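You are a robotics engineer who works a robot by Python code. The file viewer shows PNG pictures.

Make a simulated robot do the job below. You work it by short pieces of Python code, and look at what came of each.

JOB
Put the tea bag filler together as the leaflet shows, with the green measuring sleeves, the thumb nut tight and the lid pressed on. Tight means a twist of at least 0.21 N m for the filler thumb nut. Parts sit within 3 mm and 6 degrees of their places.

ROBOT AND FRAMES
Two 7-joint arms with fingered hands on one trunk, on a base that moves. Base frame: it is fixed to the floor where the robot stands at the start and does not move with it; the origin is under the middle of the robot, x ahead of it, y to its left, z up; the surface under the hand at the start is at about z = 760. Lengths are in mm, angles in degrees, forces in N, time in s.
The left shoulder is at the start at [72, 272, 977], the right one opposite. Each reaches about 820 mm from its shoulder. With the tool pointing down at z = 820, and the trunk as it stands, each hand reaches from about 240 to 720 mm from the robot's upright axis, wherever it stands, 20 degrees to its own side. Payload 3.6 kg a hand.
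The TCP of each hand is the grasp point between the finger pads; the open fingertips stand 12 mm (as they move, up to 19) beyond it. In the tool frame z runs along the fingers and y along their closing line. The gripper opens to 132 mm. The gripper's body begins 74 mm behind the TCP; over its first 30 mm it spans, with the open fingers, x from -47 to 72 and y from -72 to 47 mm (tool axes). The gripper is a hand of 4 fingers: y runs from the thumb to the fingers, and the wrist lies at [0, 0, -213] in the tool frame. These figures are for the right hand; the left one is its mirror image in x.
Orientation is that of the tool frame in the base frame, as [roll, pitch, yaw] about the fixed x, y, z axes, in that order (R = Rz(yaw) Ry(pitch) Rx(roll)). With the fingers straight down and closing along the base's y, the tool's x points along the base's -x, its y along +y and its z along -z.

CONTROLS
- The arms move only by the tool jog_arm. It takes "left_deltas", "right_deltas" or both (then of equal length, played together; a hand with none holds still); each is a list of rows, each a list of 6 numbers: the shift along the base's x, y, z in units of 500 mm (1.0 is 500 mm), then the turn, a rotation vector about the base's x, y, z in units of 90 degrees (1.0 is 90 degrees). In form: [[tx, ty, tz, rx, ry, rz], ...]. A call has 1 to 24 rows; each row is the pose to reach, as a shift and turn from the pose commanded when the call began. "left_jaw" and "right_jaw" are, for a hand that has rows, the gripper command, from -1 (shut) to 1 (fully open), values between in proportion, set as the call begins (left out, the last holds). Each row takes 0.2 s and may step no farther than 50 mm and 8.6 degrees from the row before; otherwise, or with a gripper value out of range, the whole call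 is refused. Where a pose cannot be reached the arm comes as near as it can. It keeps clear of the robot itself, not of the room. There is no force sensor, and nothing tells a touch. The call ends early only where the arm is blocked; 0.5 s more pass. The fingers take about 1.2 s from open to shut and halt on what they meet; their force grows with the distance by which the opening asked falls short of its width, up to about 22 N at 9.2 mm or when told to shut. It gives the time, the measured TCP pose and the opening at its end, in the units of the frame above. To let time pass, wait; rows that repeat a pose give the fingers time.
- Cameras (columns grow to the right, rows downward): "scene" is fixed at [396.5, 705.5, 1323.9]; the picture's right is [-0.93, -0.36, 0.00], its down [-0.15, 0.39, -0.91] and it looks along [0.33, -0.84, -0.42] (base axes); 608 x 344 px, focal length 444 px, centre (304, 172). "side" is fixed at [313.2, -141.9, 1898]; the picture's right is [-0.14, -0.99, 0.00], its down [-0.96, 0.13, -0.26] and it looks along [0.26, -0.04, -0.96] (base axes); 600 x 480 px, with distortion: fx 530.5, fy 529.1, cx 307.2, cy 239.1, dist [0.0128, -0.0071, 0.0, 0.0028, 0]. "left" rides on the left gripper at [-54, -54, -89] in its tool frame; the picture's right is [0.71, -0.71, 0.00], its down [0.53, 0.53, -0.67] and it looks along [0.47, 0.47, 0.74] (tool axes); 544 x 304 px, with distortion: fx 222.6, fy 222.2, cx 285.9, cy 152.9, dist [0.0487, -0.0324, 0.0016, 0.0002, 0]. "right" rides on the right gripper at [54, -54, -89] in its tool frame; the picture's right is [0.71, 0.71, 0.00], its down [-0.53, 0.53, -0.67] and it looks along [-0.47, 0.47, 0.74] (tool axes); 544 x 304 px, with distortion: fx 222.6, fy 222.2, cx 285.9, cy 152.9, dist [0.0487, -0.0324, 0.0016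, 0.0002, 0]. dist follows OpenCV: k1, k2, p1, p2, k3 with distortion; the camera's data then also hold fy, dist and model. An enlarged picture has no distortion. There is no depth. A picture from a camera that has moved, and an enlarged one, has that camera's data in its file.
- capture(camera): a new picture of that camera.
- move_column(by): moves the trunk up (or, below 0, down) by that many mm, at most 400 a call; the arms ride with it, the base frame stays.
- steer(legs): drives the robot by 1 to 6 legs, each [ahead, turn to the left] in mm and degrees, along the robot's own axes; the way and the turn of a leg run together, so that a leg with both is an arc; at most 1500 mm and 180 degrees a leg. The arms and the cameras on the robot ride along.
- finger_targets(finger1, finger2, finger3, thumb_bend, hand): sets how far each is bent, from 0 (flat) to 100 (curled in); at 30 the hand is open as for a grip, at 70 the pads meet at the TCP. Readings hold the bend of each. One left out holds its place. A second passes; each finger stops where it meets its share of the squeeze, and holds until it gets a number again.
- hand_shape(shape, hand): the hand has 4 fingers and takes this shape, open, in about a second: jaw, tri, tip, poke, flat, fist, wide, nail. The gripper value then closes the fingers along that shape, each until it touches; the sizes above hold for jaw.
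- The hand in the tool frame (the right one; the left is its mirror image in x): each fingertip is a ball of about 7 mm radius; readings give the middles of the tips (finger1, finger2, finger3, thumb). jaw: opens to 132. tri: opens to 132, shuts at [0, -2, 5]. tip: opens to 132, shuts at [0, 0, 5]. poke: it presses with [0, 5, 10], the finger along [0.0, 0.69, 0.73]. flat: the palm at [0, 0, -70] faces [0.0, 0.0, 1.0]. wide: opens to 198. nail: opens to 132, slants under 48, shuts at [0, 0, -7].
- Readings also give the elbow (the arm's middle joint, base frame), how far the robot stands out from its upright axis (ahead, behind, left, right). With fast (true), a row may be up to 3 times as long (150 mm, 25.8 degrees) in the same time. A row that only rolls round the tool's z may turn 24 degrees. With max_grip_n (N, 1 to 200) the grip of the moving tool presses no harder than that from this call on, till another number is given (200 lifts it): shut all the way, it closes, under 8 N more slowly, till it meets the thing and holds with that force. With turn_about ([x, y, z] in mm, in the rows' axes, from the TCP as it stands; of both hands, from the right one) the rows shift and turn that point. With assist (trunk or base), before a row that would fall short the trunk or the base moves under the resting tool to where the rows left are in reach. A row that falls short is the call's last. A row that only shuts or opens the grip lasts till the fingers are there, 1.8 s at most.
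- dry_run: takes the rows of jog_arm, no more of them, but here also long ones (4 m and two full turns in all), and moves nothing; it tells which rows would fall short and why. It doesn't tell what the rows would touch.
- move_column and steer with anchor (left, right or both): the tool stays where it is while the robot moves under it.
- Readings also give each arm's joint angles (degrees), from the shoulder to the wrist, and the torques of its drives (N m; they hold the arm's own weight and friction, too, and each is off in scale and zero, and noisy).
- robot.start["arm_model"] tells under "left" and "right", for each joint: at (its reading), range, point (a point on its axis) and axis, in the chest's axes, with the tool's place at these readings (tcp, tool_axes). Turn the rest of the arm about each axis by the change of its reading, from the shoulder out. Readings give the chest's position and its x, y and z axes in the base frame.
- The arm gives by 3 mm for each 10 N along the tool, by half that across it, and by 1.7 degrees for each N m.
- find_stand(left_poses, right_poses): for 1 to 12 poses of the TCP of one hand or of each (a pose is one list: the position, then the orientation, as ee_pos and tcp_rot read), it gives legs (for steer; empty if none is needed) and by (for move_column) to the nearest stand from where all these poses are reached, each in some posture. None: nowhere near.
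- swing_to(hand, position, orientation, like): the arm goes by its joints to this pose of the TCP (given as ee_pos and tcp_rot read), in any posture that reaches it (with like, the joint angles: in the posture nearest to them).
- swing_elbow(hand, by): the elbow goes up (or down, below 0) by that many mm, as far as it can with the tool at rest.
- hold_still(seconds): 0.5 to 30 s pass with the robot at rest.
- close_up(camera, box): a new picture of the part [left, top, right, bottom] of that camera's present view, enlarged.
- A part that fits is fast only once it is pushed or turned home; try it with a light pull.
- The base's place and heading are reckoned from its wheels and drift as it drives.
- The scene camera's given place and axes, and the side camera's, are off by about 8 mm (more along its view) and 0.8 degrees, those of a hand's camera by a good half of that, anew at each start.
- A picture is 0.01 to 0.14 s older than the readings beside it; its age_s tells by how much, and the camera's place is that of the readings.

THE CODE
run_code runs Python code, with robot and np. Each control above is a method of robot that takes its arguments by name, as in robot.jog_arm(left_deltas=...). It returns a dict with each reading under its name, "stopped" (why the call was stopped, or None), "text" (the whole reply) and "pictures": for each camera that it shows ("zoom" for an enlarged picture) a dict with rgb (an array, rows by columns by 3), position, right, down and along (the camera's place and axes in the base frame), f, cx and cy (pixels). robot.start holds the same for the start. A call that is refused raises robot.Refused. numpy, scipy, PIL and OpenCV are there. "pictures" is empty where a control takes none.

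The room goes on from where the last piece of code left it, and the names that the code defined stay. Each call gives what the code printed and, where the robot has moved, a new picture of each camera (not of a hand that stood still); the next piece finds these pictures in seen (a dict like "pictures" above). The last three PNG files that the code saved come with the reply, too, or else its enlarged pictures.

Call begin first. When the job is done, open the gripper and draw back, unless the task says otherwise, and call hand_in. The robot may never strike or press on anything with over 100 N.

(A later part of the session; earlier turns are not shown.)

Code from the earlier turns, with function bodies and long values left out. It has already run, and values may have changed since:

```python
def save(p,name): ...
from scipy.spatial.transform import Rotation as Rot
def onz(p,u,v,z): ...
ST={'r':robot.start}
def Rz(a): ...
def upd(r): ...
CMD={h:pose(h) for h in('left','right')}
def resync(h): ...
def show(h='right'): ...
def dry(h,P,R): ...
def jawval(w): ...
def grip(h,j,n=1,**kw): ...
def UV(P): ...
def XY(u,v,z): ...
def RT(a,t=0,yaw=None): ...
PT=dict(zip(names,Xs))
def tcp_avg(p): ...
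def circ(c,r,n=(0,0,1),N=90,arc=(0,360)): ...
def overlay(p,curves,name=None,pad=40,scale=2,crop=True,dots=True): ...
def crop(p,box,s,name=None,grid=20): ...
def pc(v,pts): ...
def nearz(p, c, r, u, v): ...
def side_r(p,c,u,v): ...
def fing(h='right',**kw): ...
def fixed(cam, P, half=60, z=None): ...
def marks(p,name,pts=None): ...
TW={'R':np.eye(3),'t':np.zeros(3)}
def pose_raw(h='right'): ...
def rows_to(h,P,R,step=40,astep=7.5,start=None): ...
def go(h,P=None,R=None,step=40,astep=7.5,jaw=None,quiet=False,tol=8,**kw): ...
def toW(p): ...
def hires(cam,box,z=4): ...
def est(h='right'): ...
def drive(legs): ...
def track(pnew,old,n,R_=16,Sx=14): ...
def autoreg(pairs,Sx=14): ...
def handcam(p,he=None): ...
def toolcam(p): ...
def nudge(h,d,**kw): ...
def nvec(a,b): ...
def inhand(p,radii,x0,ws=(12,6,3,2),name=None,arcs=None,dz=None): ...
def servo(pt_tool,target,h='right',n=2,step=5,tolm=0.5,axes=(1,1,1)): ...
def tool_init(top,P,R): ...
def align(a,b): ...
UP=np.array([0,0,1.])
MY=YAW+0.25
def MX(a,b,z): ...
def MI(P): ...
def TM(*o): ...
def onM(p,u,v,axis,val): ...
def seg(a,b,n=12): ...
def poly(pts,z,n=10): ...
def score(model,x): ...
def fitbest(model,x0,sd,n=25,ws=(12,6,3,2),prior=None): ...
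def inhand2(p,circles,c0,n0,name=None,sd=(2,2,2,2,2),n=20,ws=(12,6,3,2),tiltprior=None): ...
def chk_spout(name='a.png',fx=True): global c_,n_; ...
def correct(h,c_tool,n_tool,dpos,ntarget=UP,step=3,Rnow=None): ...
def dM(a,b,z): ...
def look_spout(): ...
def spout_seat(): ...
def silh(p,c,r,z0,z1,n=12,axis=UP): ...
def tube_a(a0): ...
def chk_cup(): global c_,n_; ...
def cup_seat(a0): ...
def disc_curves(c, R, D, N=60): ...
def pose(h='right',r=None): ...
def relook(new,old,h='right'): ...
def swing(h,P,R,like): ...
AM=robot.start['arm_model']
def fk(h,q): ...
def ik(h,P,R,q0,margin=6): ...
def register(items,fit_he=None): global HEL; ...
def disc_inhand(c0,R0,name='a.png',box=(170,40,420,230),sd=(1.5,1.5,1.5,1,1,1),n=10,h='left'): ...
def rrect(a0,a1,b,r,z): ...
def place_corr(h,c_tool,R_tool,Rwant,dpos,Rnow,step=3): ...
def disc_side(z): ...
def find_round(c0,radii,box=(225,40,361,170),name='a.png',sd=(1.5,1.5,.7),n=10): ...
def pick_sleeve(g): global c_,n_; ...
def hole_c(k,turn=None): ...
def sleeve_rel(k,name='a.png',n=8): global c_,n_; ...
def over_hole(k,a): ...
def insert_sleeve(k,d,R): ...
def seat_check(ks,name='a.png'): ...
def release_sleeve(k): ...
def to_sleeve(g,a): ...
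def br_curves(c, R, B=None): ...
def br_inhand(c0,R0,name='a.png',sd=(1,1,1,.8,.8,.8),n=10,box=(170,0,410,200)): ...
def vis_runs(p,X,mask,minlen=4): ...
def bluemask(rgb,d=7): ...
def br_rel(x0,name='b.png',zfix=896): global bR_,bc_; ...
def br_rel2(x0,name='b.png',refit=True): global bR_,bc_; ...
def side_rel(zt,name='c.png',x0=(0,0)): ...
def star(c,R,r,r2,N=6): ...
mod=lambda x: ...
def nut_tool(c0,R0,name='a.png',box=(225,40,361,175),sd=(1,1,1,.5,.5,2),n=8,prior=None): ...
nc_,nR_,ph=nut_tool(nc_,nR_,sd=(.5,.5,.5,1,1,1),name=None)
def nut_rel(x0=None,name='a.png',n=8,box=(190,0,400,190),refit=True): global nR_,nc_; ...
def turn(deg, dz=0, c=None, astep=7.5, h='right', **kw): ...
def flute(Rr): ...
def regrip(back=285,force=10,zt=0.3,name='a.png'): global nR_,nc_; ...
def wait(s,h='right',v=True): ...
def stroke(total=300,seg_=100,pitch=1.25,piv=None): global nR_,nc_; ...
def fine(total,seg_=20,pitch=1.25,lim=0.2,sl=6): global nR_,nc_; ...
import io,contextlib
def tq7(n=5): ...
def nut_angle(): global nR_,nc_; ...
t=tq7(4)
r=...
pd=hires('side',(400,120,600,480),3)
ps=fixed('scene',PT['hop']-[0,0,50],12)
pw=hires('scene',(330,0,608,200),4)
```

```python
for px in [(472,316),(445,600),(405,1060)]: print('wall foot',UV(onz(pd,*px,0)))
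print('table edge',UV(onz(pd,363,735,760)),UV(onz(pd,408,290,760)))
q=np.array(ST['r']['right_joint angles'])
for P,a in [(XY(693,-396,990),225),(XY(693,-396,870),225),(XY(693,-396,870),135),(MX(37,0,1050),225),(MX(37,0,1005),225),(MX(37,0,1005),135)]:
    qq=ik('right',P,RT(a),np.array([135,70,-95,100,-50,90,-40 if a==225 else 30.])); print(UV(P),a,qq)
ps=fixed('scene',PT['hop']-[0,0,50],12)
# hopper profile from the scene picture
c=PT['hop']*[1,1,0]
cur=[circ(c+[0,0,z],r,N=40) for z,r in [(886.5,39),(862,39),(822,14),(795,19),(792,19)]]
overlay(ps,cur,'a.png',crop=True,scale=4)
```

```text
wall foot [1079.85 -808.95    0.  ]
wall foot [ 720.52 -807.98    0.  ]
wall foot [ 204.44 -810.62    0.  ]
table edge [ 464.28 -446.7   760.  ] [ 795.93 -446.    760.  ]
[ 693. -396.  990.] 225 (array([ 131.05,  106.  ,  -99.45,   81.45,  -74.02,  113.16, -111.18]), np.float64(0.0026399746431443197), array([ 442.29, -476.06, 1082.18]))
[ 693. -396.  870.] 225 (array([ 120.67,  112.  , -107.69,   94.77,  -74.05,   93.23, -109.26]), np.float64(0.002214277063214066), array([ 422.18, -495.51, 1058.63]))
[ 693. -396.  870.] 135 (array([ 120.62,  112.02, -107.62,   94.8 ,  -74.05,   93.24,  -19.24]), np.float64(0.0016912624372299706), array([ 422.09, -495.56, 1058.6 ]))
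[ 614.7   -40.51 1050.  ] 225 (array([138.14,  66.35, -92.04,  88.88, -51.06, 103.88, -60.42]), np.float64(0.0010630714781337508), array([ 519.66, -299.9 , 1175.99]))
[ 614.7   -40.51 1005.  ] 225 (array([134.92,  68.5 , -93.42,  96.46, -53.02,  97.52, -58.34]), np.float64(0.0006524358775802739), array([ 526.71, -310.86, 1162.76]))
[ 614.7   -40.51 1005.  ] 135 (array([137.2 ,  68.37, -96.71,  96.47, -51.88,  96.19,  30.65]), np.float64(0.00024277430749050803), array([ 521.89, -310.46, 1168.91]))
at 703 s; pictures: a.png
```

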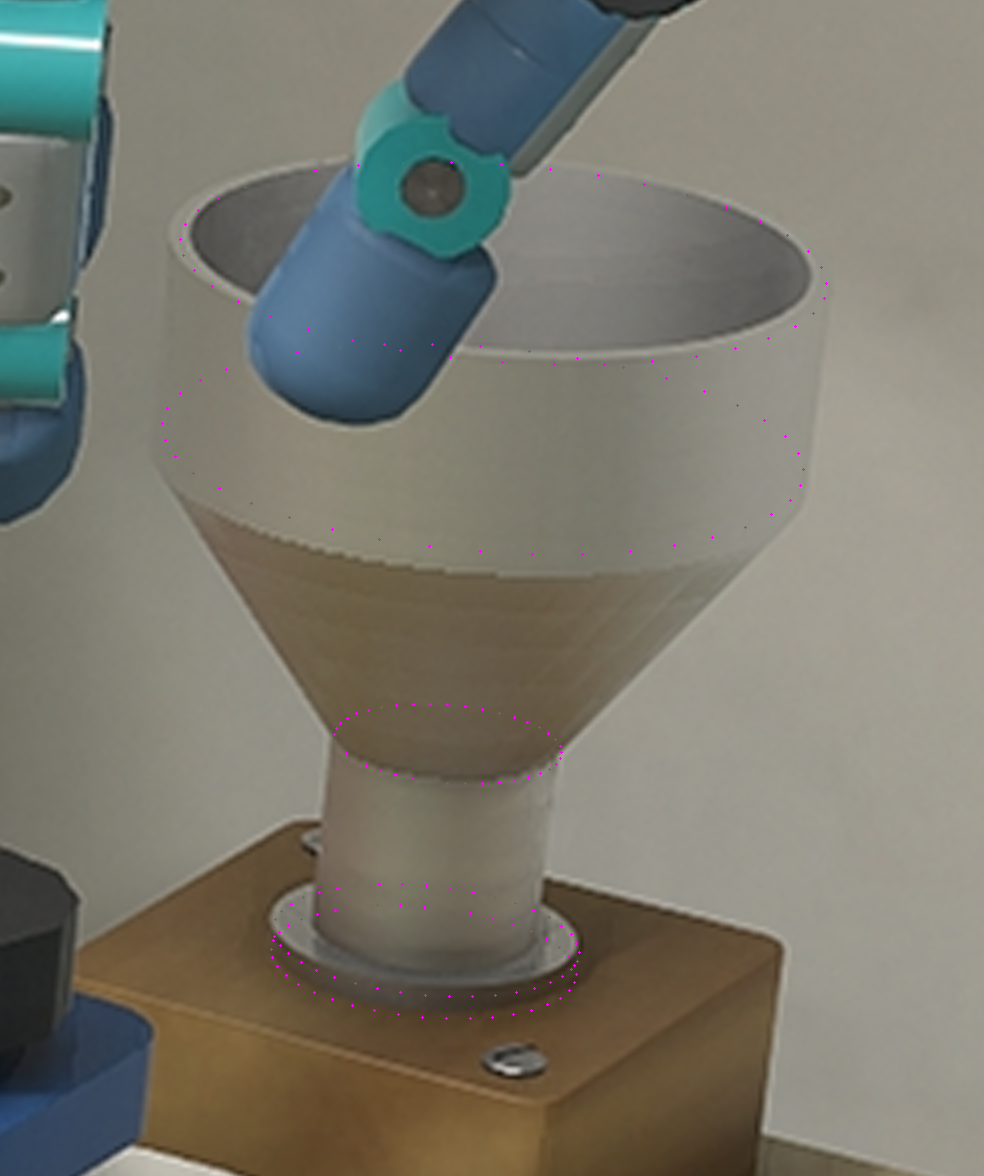

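```python
go('right',MX(10,0,1000),RT(225),astep=8)
go('right',MX(10,0,1000),RT(135),astep=8)
r=upd(robot.move_column(by=70)); print(r['text'][:200]); resync('right'); resync('left'); show('right'); show('left')
print('elbow',UV(TW['R']@np.array(r['right_elbow'])+TW['t']), r['chest position'], r['chest axes'])
print(dry('right',XY(693,-396,1000),RT(135)))
```

```text
right t 705.2 uvz [ 587.3   -42.33 1001.6 ] err [-0.4 -1.7  1.6] aerr 0.49 w 45.1 q [133.7, 70.7, -84.0, 106.2, -52.1, 99.5, -47.1]
right t 708.0 uvz [ 587.62  -42.64 1001.4 ] err [-0.08 -2.02  1.4 ] aerr 0.51 w 45.1 q [143.9, 70.4, -98.8, 105.8, -47.9, 93.7, 37.4]
t: 709.4
left_ee_pos: [296.6, 388.8, 966.7]
left_tcp_rot: [-179.6, -0.6, -146.7]
left_width: 44.6
left_shape: jaw
left_bend: [57.0, 57.0, 56.0, 57.0]
left_fingertips: [[-28.2, 0.1, 5.9], [-0.6, 29.6, 
right t 709.4 pos [541.1, -232.9, 1070.2] rot [179.9, -0.1, -64.3] w 45.1 q [115.3, 66.3, -65.7, 103.8, -58.2, 107.2, 46.5] elb [410.7, -482.5, 1190.3]
left t 709.4 pos [296.6, 388.8, 966.7] rot [-179.6, -0.6, -146.7] w 44.6 q [78.1, 149.0, -54.8, 144.1, -48.8, 86.7, -40.7] elb [-11.2, 452.9, 1176.1]
elbow [ 547.58 -320.53 1190.3 ] [159.4, -42.3, 1020.2] [[0.992, 0.0416, -0.1191], [-0.0418, 0.9991, 0.0006], [0.1191, 0.0044, 0.9929]]
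every row is in reach
right fingertips at the last pose, as now bent (base frame): [[535.0, -627.0, 996.0], [497.0, -614.0, 996.0], [511.0, -577.0, 996.0], [549.0, -589.0, 996.0]]
at 709 s; pictures: scene, right, left, side
```

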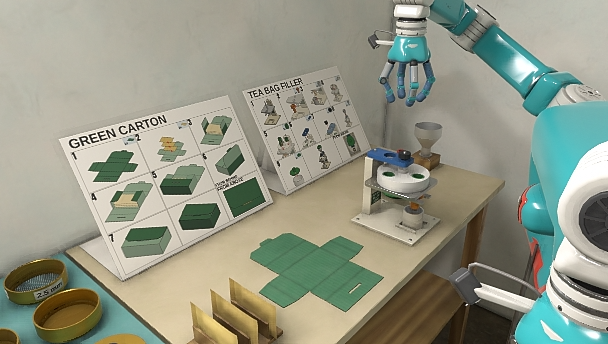

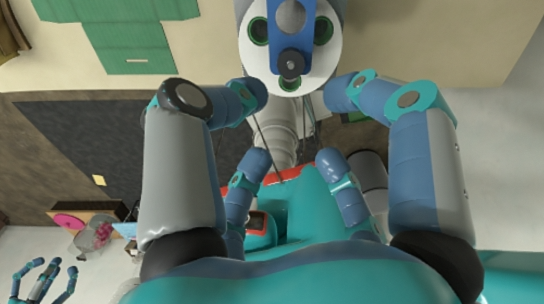

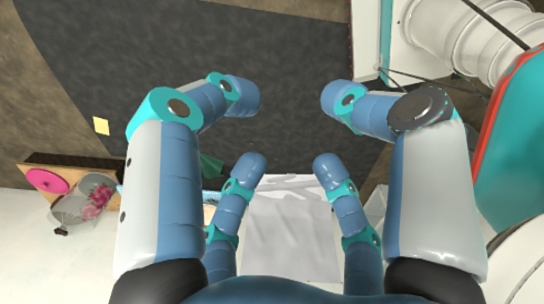

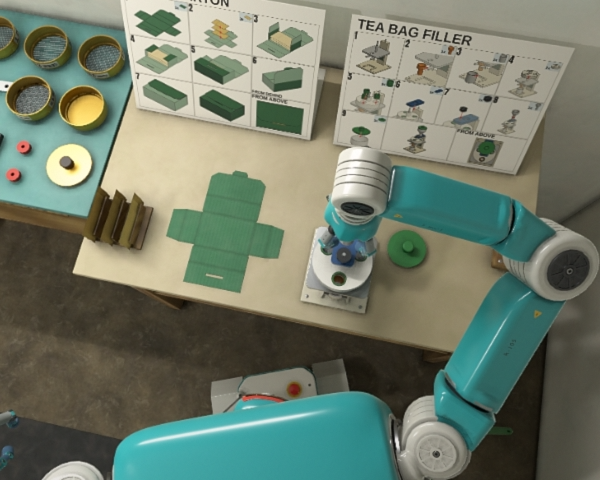

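```python
r=upd(robot.swing_elbow(hand='right',by=70)); print(r['text'][:100]); show('right')
CMD['right']=(CMD['right'][0],CMD['right'][1])
go('right',XY(640,-170,1040),RT(135),step=25,jaw=jawval(110))
go('right',XY(675,-290,990),RT(135),step=25)
print(UV(TW['R']@np.array(ST['r']['right_elbow'])+TW['t']))
if abs(ST['r']['right_joint angles'][1]-111)>15:
    go('right',XY(693,-395,945),RT(135),step=25); wait(0.5)
    print(UV(TW['R']@np.array(ST['r']['right_elbow'])+TW['t']))
    ph=hires('right',(170,0,410,200),4); save(ph['rgb'],'a.png')
```

```text
t: 710.7
left_ee_pos: [294.9, 391.1, 967.4]
left_tcp_rot: [-179.6, -0.5, -146.6]
left_width: 44.6
le
right t 710.7 pos [541.4, -232.6, 1071.8] rot [179.9, -0.1, -64.3] w 45.1 q [139.1, 68.6, -98.4, 103.6, -48.6, 93.3, 35.7] elb [359.4, -474.6, 1253.6]
right t 712.3 uvz [ 638.94 -169.72 1041.5 ] err [-1.06  0.28  1.5 ] aerr 0.10 w 109.3 q [134.0, 88.7, -101.3, 107.8, -57.7, 98.1, 20.2]
right t 714.0 uvz [ 672.4  -291.51  988.5 ] err [-2.6  -1.51 -1.5 ] aerr 0.20 w 109.3 q [124.9, 103.9, -102.5, 105.6, -68.0, 98.4, 1.4]
[ 438.96 -484.69 1150.9 ]
at 714 s; pictures: scene, right, side
```

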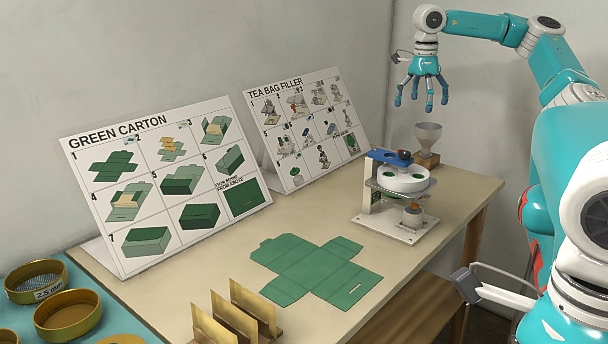

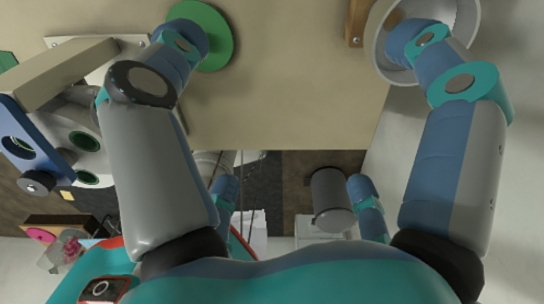

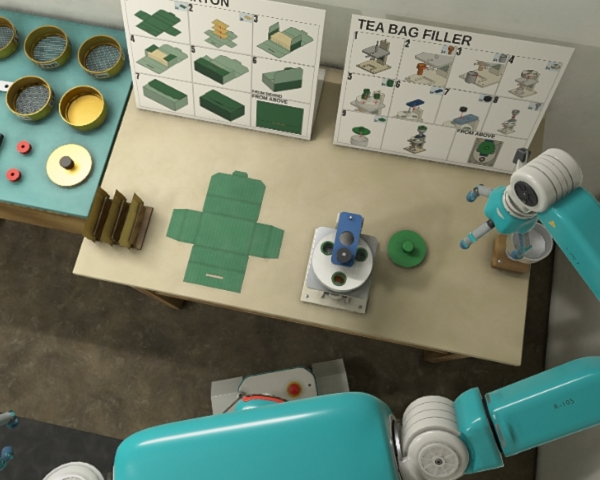

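```python
m=AM['right']; print(m['at'],m['range']); print(np.array(m['axis']))
def jac(q):
    p0,R0,_=fk('right',q); J=[]
    for i in range(7):
        d=np.zeros(7); d[i]=.1; p,R,_=fk('right',q+d); J.append(np.r_[(p-p0)/.1,Rot.from_matrix(R@R0.T).as_rotvec()*300/.1])
    return np.array(J).T
q=np.array(ST['r']['right_joint angles'])
for v in (20,60,90,100,111,120,130):
    qq=q.copy(); qq[1]=v; J=jac(qq); w=J[3:]/np.linalg.norm(J[3:],axis=0); print(v,'J1-J3 angle %.0f'%np.degrees(np.arccos(w[:,0]@w[:,2])),np.linalg.svd(J)[1][-1])
for P in [XY(693,-396,945),XY(693,-396,875)]: print(ik('right',P,RT(135),q)); print(dry('right',P,RT(135))[:200])
```

```text
[171.25, 87.72, -114.78, 100.06, -43.3, 116.51, 136.36] [[-66.0, 170.0], [-23.0, 147.0], [-147.0, 147.0], [2.0, 144.0], [-164.0, 164.0], [-115.0, 115.0], [-172.0, 172.0]]
[[-0.01 -0.95  0.3 ]
 [ 0.99 -0.05 -0.12]
 [ 0.04 -0.8   0.6 ]
 [-0.85  0.29  0.44]
 [ 0.52  0.66  0.55]
 [-0.7   0.69 -0.16]
 [ 0.21 -0.02 -0.98]]
20 J1-J3 angle 87 2.4900623187548057
60 J1-J3 angle 47 2.486822348351462
90 J1-J3 angle 17 2.473761329219371
100 J1-J3 angle 7 2.465919748903145
111 J1-J3 angle 4 2.4551638817321044
120 J1-J3 angle 13 2.4463441294602277
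130 J1-J3 angle 23 2.440735800143436
(array([ 117.4 ,  108.34, -108.82,   92.21,  -72.81,   92.27,  -19.7 ]), np.float64(0.0009897797709179494), array([ 421.08, -493.72, 1137.86]))
every row is in reach
right fingertips at the last pose, as now bent (base frame): [[549.0, -657.0, 941.0], [468.0, -628.0, 941.0], [496.0, -547.0, 941.0], [578.0, -575.0, 940.0]]
(array([ 110.91,  107.9 , -114.26,   95.9 ,  -73.43,   79.69,  -19.29]), np.float64(0.00108435176727178), array([ 424.09, -494.49, 1131.23]))
every row is in reach
right fingertips at the last pose, as now bent (base frame): [[549.0, -657.0, 871.0], [468.0, -628.0, 871.0], [496.0, -547.0, 871.0], [578.0, -575.0, 870.0]]
at 714 s; pictures: scene, side
```

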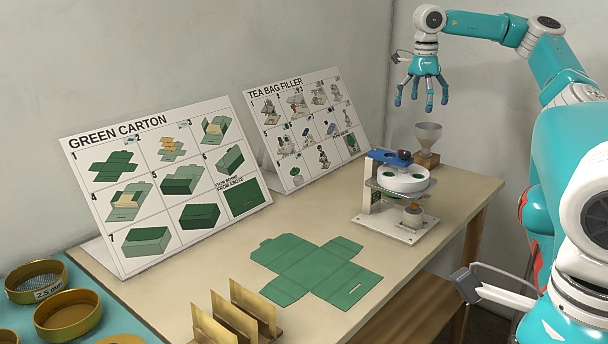

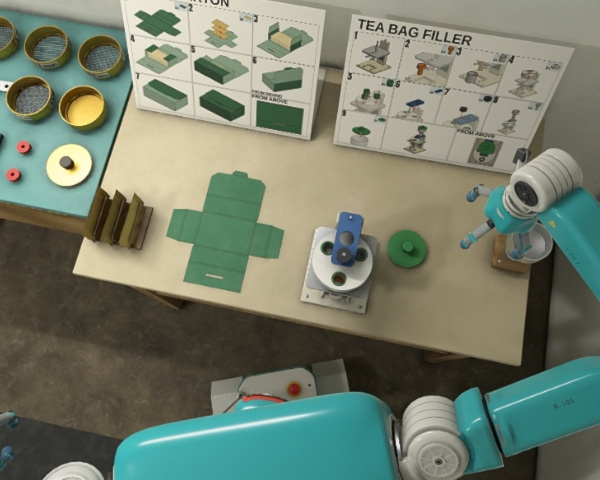

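```python
go('right',XY(693,-395,975),RT(135),step=20)
go('right',XY(693,-395,940),RT(135),step=15); wait(0.6)
print(UV(TW['R']@np.array(ST['r']['right_elbow'])+TW['t']))
ph=hires('right',(170,0,410,200),4); p=handcam(ph)
c=PT['hop']*[1,1,0]; cur=[circ(c+[0,0,z],r,N=60) for z,r in [(886.5,40),(886.5,37.5)]]
overlay(p,cur,'a.png',crop=False,scale=1.2)
```

```text
right t 715.7 uvz [ 693.67 -392.99  975.8 ] err [0.67 2.01 0.8 ] aerr 0.20 w 109.3 q [119.4, 111.5, -101.6, 95.0, -73.5, 100.3, -17.3]
right t 716.6 uvz [ 693.44 -394.76  941.3 ] err [0.44 0.24 1.3 ] aerr 0.20 w 109.3 q [115.4, 112.3, -103.4, 97.8, -74.0, 94.2, -17.1]
w 109.3 bend [37.0, 37.0, 37.0, 37.0] tips [[60.9, 0.0, 4.7], [0.4, 61.3, 4.9], [-60.7, 0.0, 4.8], [0.7, -61.9, 6.0]]
[ 407.22 -510.23 1128.5 ]
at 717 s; pictures: scene, right, side, a.png
```

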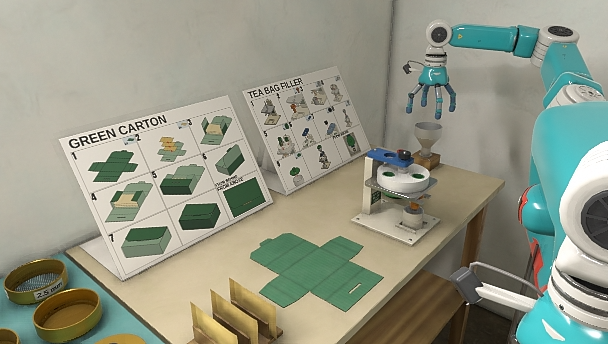

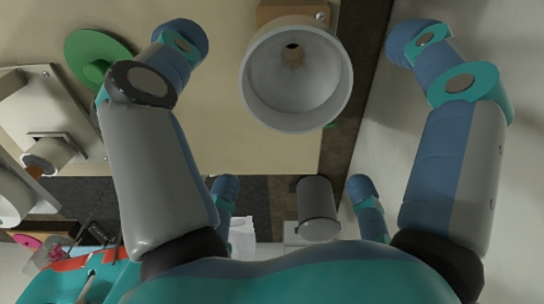

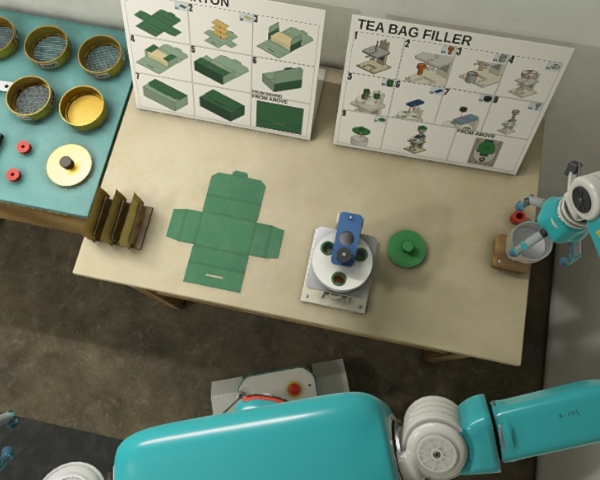

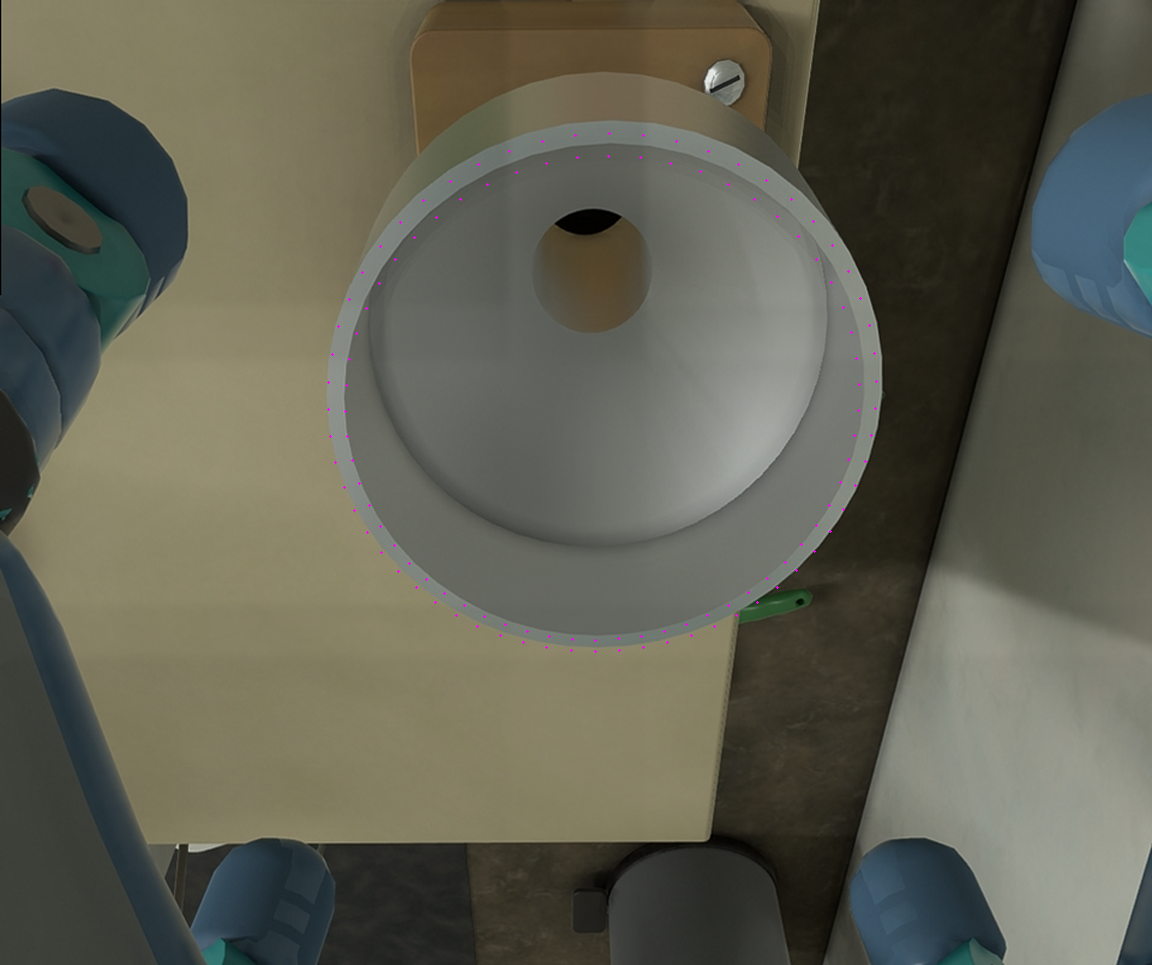

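```python
mod=lambda x:[(p,circ(x[:3],40,N=120)),(p,circ(x[:3],x[3],N=120))]
xh=fitbest(mod,np.r_[PT['hop'][:2],886.5,37.5],(1.5,1.5,1,.2),n=10,ws=(10,5,2)); print(UV(xh[:3]),xh[3],'tcp',UV(p['T'][0]))
mod2=lambda y:[(p,circ(np.r_[xh[:2],y[0]],y[1],N=60))]
yt=fitbest(mod2,[824,11],(3,.5),n=10); print('throat',yt)
overlay(p,[c for _,c in mod(xh)+mod2(yt)]+[circ(np.r_[xh[:2],z],yt[1],N=30) for z in (763,770)],'a.png',crop=True,scale=1.5)
ps=fixed('scene',PT['hop']-[0,0,50],12)
def half(p,c,r,N=40,near=True):
    d=p['position']-c; a0=np.arctan2(d[1],d[0])+(0 if near else np.pi); a=a0+np.linspace(-1.35,1.35,N)
    return c+np.c_[r*np.cos(a),r*np.sin(a),0*a]
def hprof(x):
    c=np.r_[x[:2],0]; Z=lambda z:c+[0,0,z]
    return [circ(Z(x[2]),40,N=80),circ(Z(x[2]),37.5,N=80),half(ps,Z(x[3]),40),half(ps,Z(x[4]),x[5],20),half(ps,Z(x[6]),x[7],30),half(ps,Z(x[8]),x[7],30)]+silh(ps,c,x[5],x[6]+2,x[4]-2)+silh(ps,c,40,x[3]+2,x[2]-2)
xs=fitbest(lambda x:[(ps,c) for c in hprof(x)],np.r_[PT['hop'][:2],887,859.5,822.5,14,796,19,793],(.7,.7,.5,.5,.5,.2,.5,.2,.5),n=15,ws=(4,2,1.5)); print(UV(xs[:3]),xs[3:])
overlay(ps,hprof(xs),'b.png',crop=True,scale=4)
```

```text
score 0.79 hits 5 [ 695.14 -396.71  887.4 ] 37.481117136459325 tcp [ 693.71 -394.56  941.39]
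   score 0.75 hits 10 throat [822.21  11.45]
   score 0.61 hits 1 [ 695.2  -399.04  886.56] [858.32 821.23  13.99 794.92  18.8  794.92]
at 717 s; pictures: a.png, b.png
```

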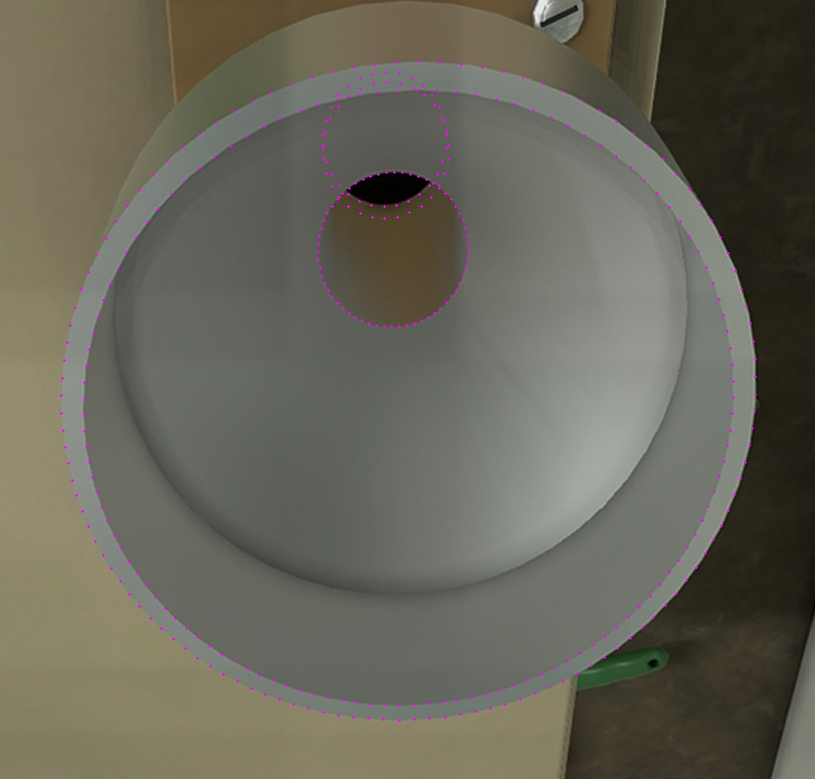

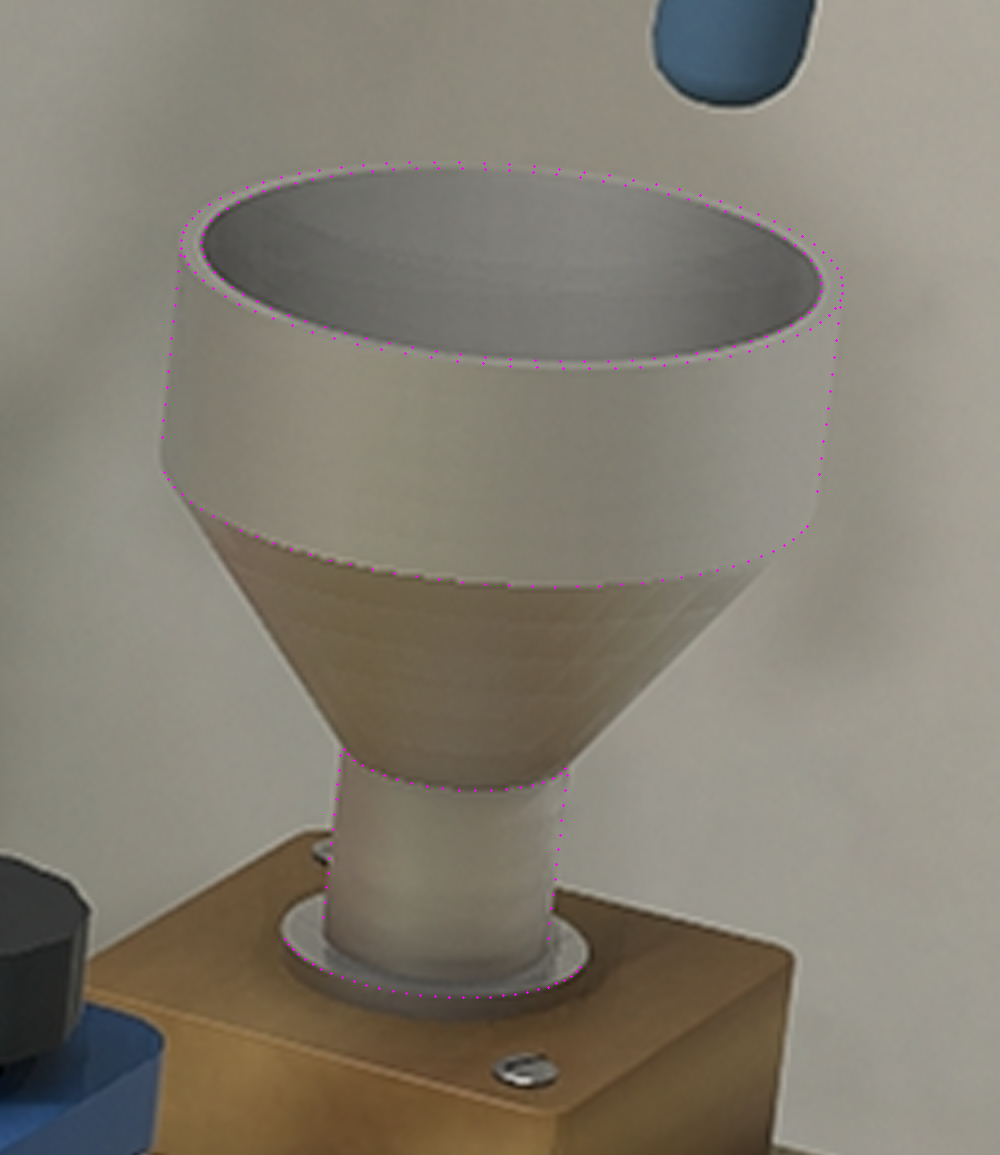

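```python
HOP=[(40,0),(37.5,0),(11.45,-65.2)]
def hop_tool(c,n,name='a.png',sd=(1,1,1,.7,.7),nn=8,circles=HOP,box=(150,0,430,260),ws=(10,5,2)):
    ph=hires('right',box,4); c,n=inhand2(ph,circles,c,n,name=name,sd=sd,n=nn,ws=ws); return c,n,ph
P,R=p['T']; d=xh[:3]-P
go('right',CMD['right'][0]+[d[0],d[1],-35],RT(135),step=10,jaw=jawval(100))
nudge('right',[0,0,-27.5],step=6); wait(0.6)
P,R=est('right'); hc_,hn_,ph=hop_tool(R.T@(xh[:3]-P),R.T@UP,circles=HOP[:2])
```

```text
right t 718.4 uvz [ 692.93 -396.63  905.8 ] err [-1.49  0.52  0.8 ] aerr 0.20 w 97.6 q [111.1, 112.6, -105.5, 99.8, -74.6, 87.7, -17.3]
right t 719.6 uvz [ 692.71 -396.92  878.5 ] err [-1.71  0.23  1.  ] aerr 0.20 w 98.8 q [107.8, 112.4, -107.1, 101.0, -75.2, 82.6, -17.2]
w 98.8 bend [40.0, 40.0, 40.0, 40.0] tips [[56.3, 0.1, 5.7], [-0.2, 56.9, 5.5], [-57.4, -0.4, 5.2], [0.6, -55.5, 5.7]]
   score 0.70 hits 5 in tool [ 0.95 -1.07 -9.32] n [-0.    0.01 -1.  ]
at 720 s; pictures: scene, right, side, a.png
```

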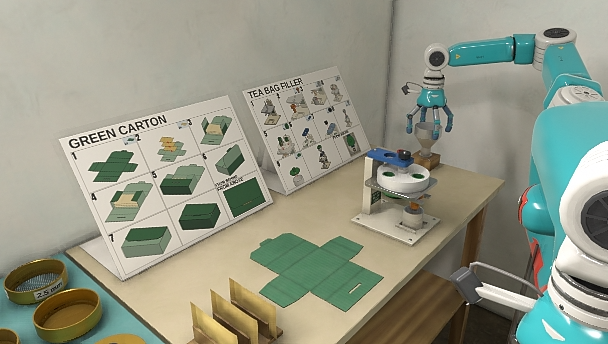

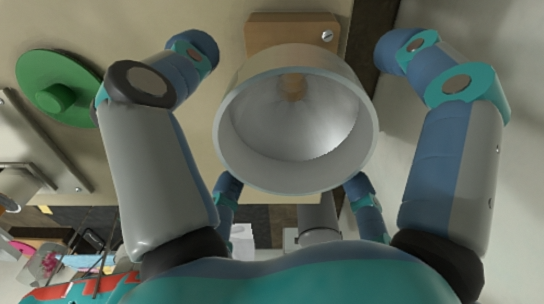

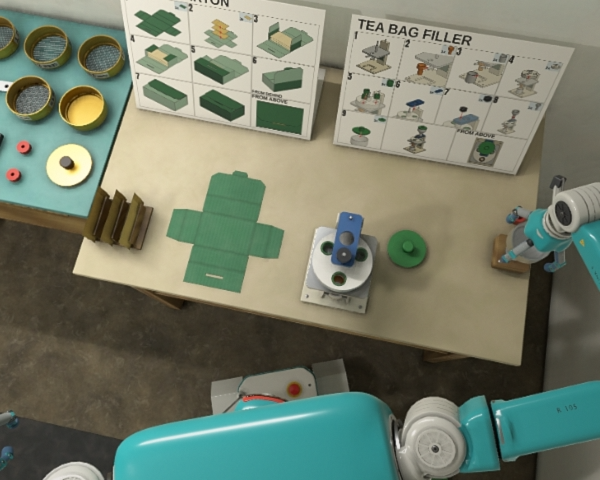

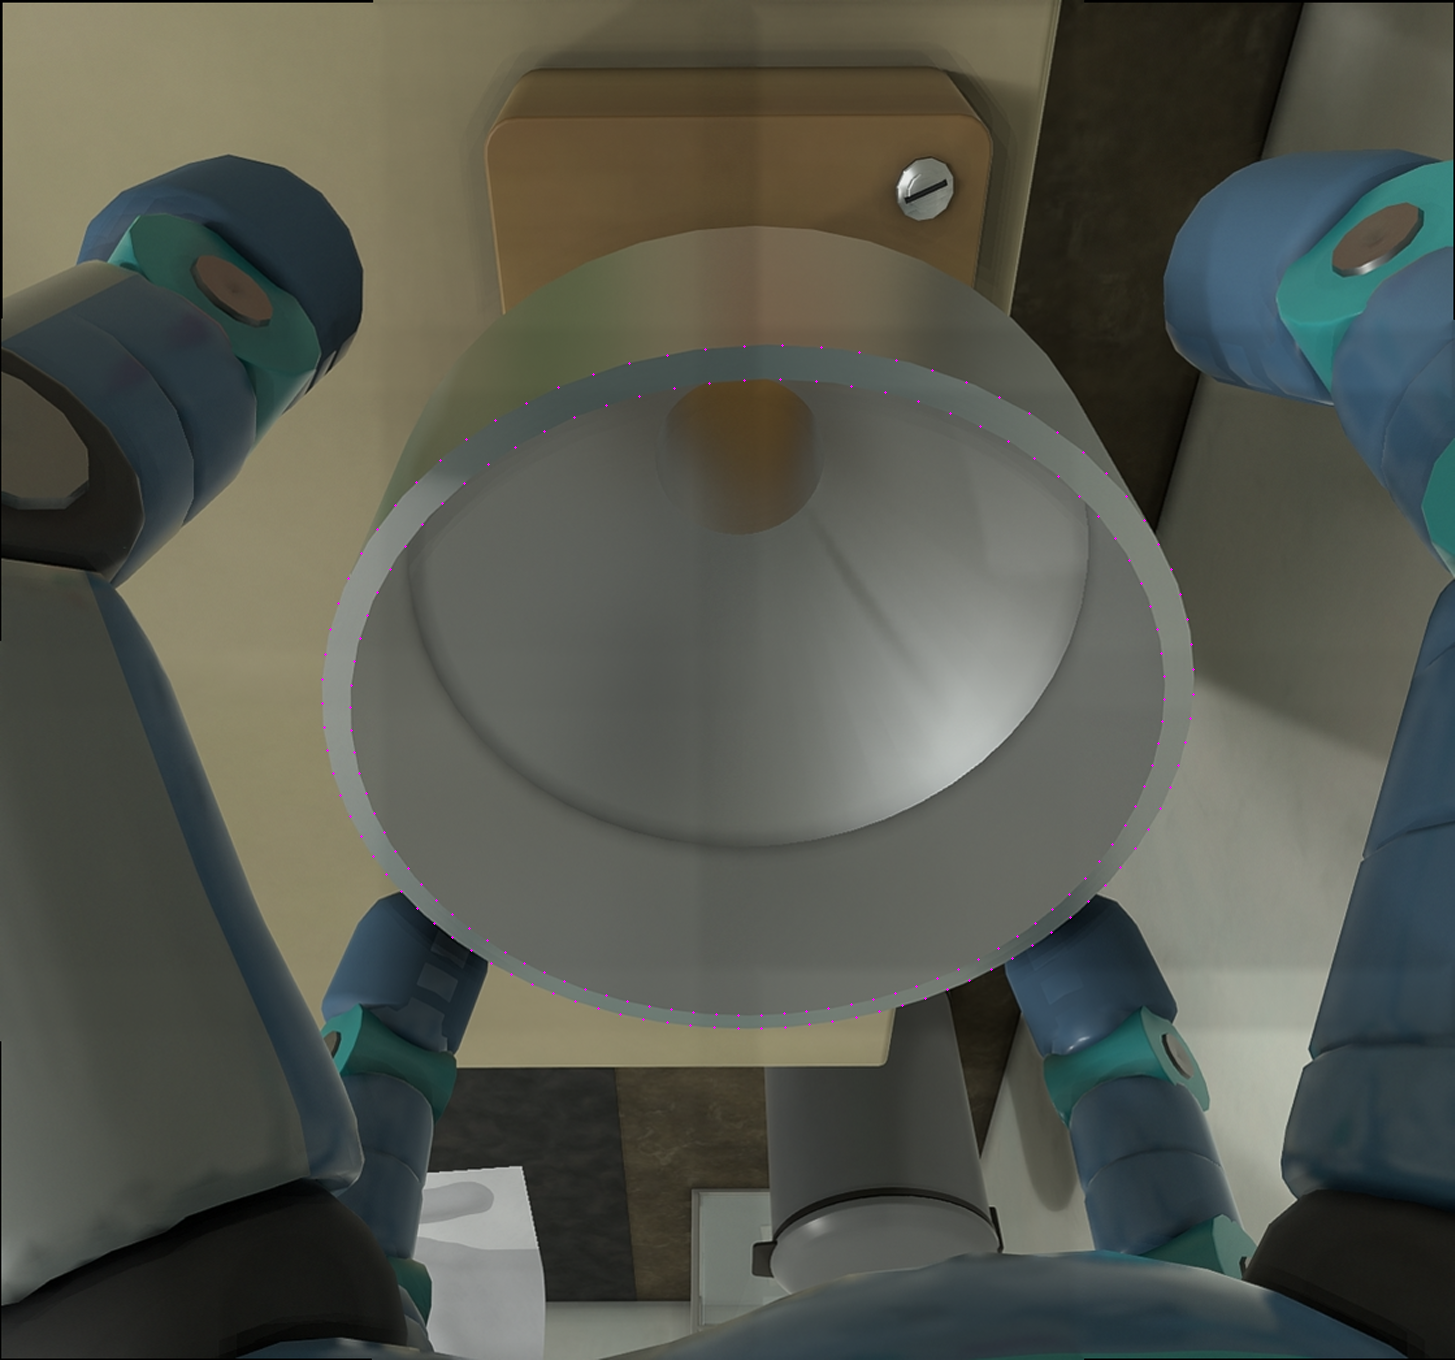

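```python
R=tcp_avg(ph)[1]; d=R@(hc_*[1,1,0]); nudge('right',d*0.8,step=2)
grip('right',-1,max_grip_n=10); wait(0.8)
hc_,hn_,ph=hop_tool(hc_*[0,0,1],hn_,name=None)
nudge('right',[0,0,8],step=2); wait(0.5)
hc_,hn_,ph=hop_tool(hc_,hn_,name=None); print(ST['r']['right_joint torques'])
ps=fixed('scene',PT['hop']-[0,0,50],12); save(ps['rgb'],'b.png')
```

```text
right t 720.8 uvz [ 693.53 -396.53  877.4 ] err [-2.04  0.55 -0.1 ] aerr 0.20 w 98.8 q [107.7, 112.2, -107.1, 100.7, -75.1, 82.5, -17.4]
right width 72.2 bend [49.0, 49.0, 48.0, 48.0] tips [[41.9, -0.9, 5.0], [-0.1, 42.2, 5.4], [-43.1, -0.1, 4.9], [-0.4, -44.2, 5.1]]
w 72.2 bend [49.0, 49.0, 48.0, 48.0] tips [[41.9, -0.9, 5.0], [-0.1, 42.2, 5.4], [-43.1, -0.1, 4.9], [-0.4, -44.2, 5.1]]
   score 0.61 hits 6 in tool [-0.07 -0.71 -9.98] n [ 0.  0. -1.]
right t 724.6 uvz [ 695.28 -396.98  886.3 ] err [-0.29  0.11  0.8 ] aerr 0.10 w 72.2 q [108.2, 112.3, -106.3, 100.2, -74.9, 84.0, -17.6]
w 72.3 bend [49.0, 49.0, 48.0, 48.0] tips [[41.9, -0.9, 5.0], [-0.1, 42.2, 5.4], [-43.1, -0.1, 4.9], [-0.4, -44.2, 5.1]]
   score 0.63 hits 7 in tool [-0.07 -0.75 -9.95] n [ 0. -0. -1.]
[6.72, -0.74, 4.86, -1.34, 0.09, -0.04, -0.01]
at 725 s; pictures: scene, right, side, b.png
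```

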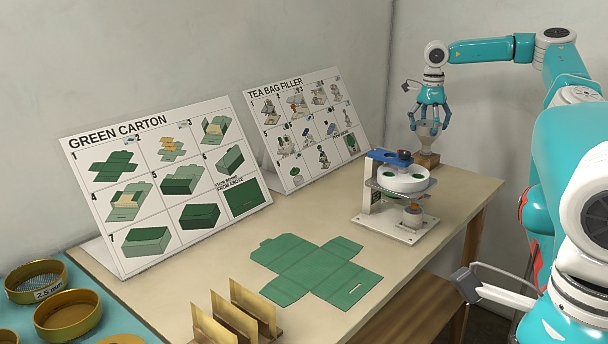

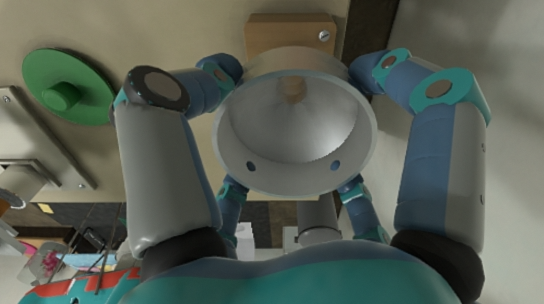

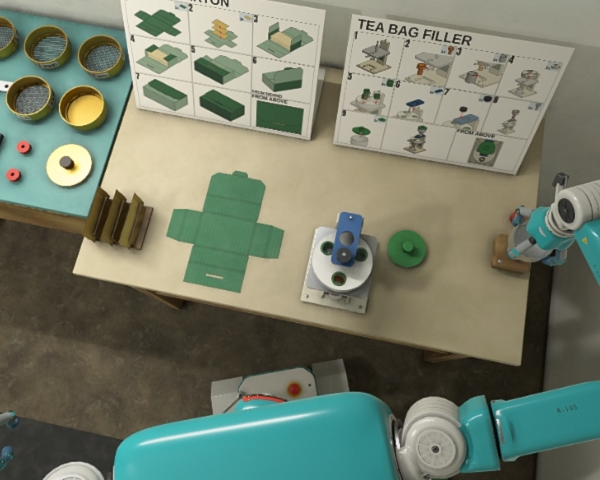

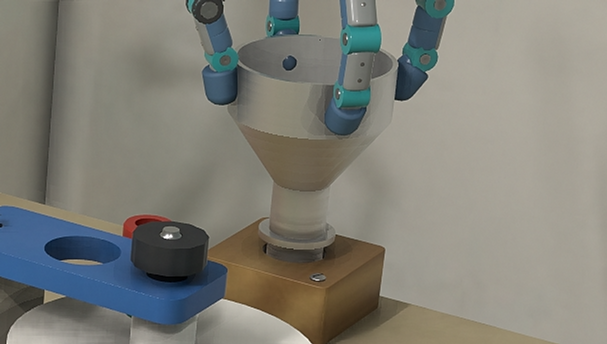

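```python
nudge('right',[0,0,32],step=3); nudge('right',[0,0,40],step=8); wait(0.5)
hc_,hn_,ph=hop_tool(hc_,hn_,name=None); P,R=tcp_avg(ph); c=P+R@hc_; n=R@hn_; print(UV(c),n*57.3)
ps=fixed('scene',c-[0,0,62],12)
overlay(ps,[circ(c+n*z,r,n,N=30) for r,z in [(40,0),(40,-28.2),(14,-65.3),(19,-91.6),(19,-94.6),(14,-124.4)]],'b.png',crop=True,scale=4)
```

```text
right t 727.8 uvz [ 696.89 -397.05  917.3 ] err [ 1.32  0.04 -0.2 ] aerr 0.20 w 72.3 q [110.3, 112.4, -102.7, 98.6, -74.2, 89.8, -17.6]
right t 729.3 uvz [ 694.72 -397.81  960.6 ] err [-0.85 -0.73  3.1 ] aerr 0.20 w 72.3 q [113.0, 111.8, -98.4, 95.7, -73.4, 97.2, -17.8]
w 72.3 bend [49.0, 49.0, 48.0, 48.0] tips [[41.9, -0.9, 5.0], [-0.1, 42.2, 5.4], [-43.1, -0.1, 4.9], [-0.4, -44.2, 5.1]]
   score 0.56 hits 5 in tool [-0.16 -0.73 -9.97] n [ 0. -0. -1.]
[ 695.6  -396.58  968.83] [ 0.42 -0.03 57.3 ]
at 730 s; pictures: scene, right, side, b.png
```

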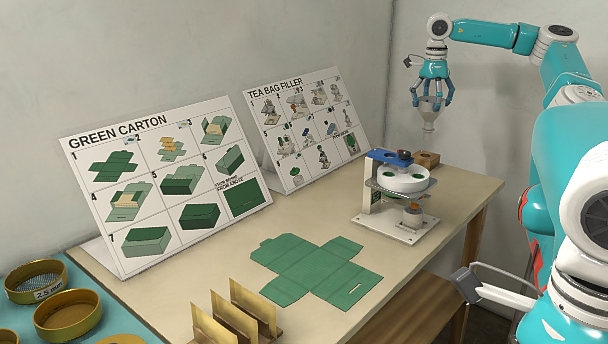

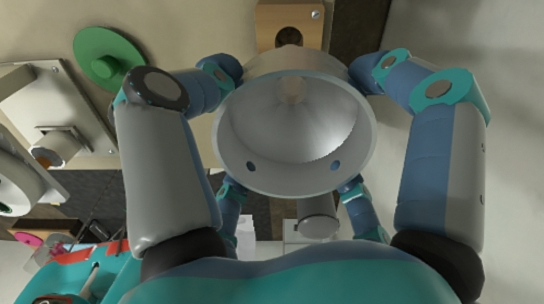

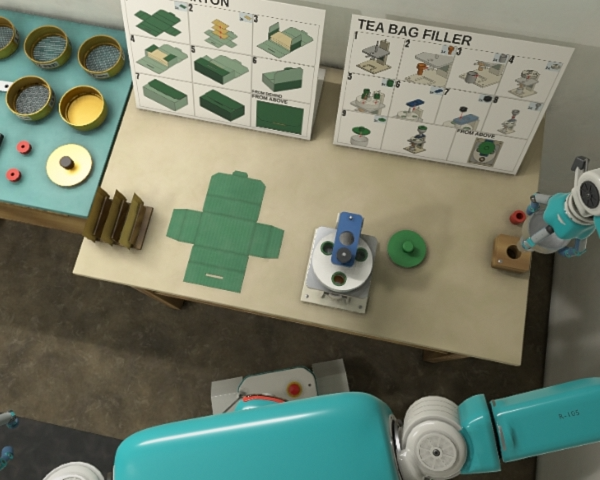

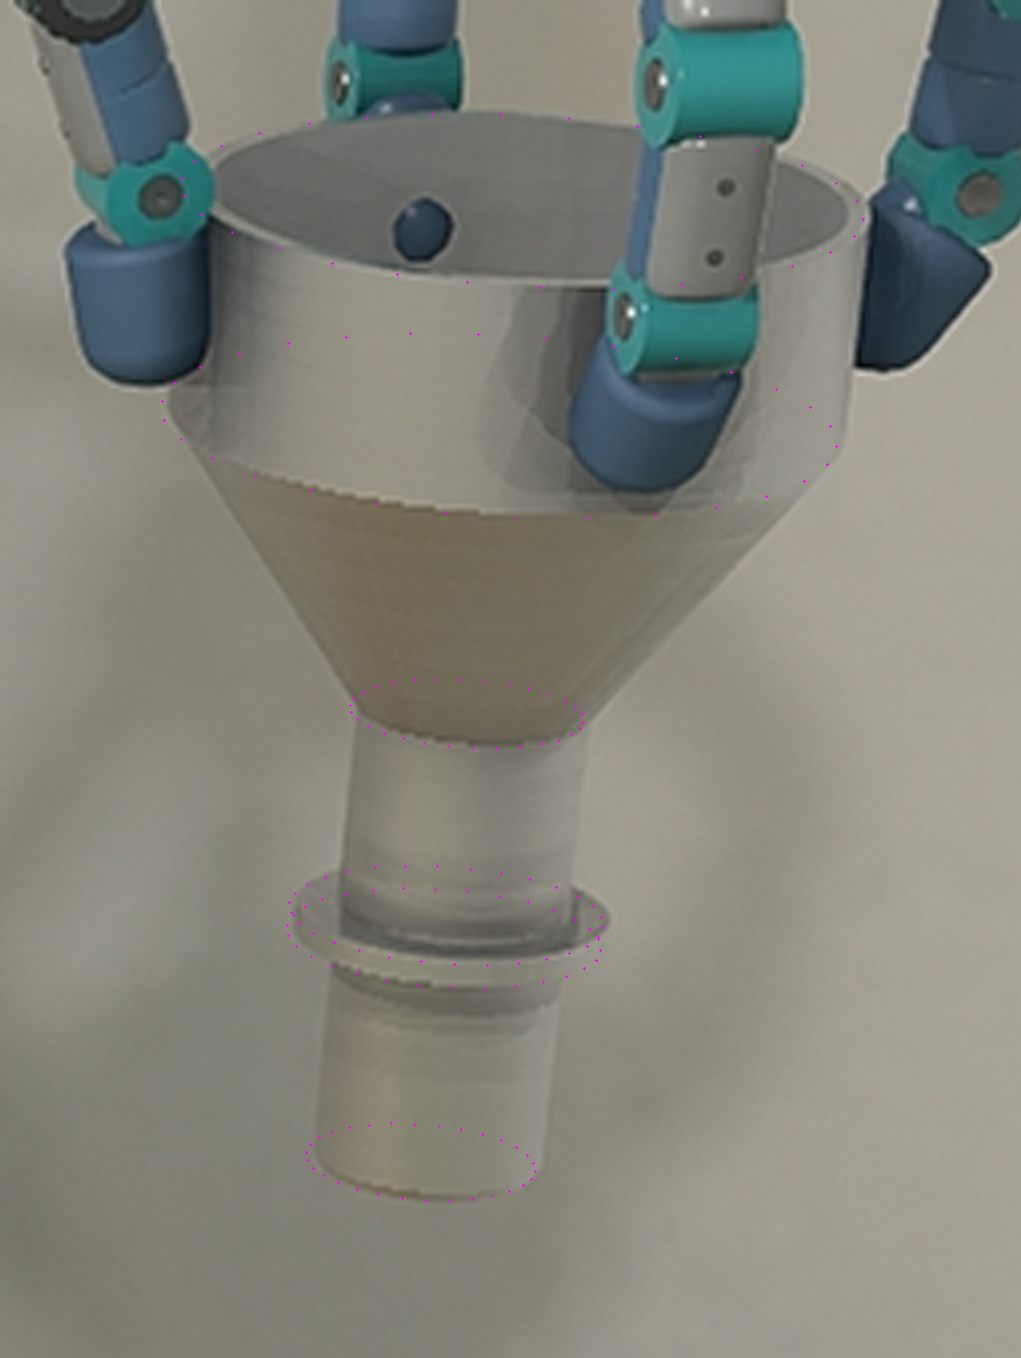

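```python
go('right',XY(670,-290,1000),RT(135),step=20)
go('right',XY(640,-180,1068),RT(135),step=20)
go('right',MX(37,0,1070),RT(135),step=15); wait(0.6)
hc_,hn_,ph=hop_tool(hc_,hn_,name='a.png'); P,R=tcp_avg(ph); c=P+R@hc_; n=R@hn_; print(MI(c-124.4*n),Rz(-MY)@n*57.3)
ps=fixed('scene',MX(37,0,950),12); save(ps['rgb'],'b.png')
```

```text
right t 731.5 uvz [ 671.87 -289.68  998.7 ] err [ 1.87  0.32 -1.3 ] aerr 0.22 w 72.3 q [122.8, 103.7, -98.3, 105.4, -67.5, 100.4, 2.2]
right t 733.4 uvz [ 640.03 -180.68 1067.5 ] err [ 0.03 -0.68 -0.5 ] aerr 0.22 w 72.5 q [131.1, 89.0, -93.8, 104.4, -57.4, 104.2, 19.8]
right t 735.9 uvz [ 615.33  -38.87 1071.2 ] err [0.63 1.64 1.2 ] aerr 0.20 w 72.5 q [132.2, 67.3, -92.0, 98.3, -52.6, 97.2, 34.1]
w 72.5 bend [49.0, 49.0, 48.0, 48.0] tips [[41.9, -0.9, 5.0], [-0.1, 42.2, 5.4], [-43.1, -0.1, 4.9], [-0.4, -44.2, 5.1]]
   score 0.52 hits 6 in tool [-0.21 -1.05 -9.8 ] n [ 0. -0. -1.]
[ 37.06   1.26 956.8 ] [ 0.43  0.26 57.3 ]
at 737 s; pictures: scene, right, side, a.png, b.png
```

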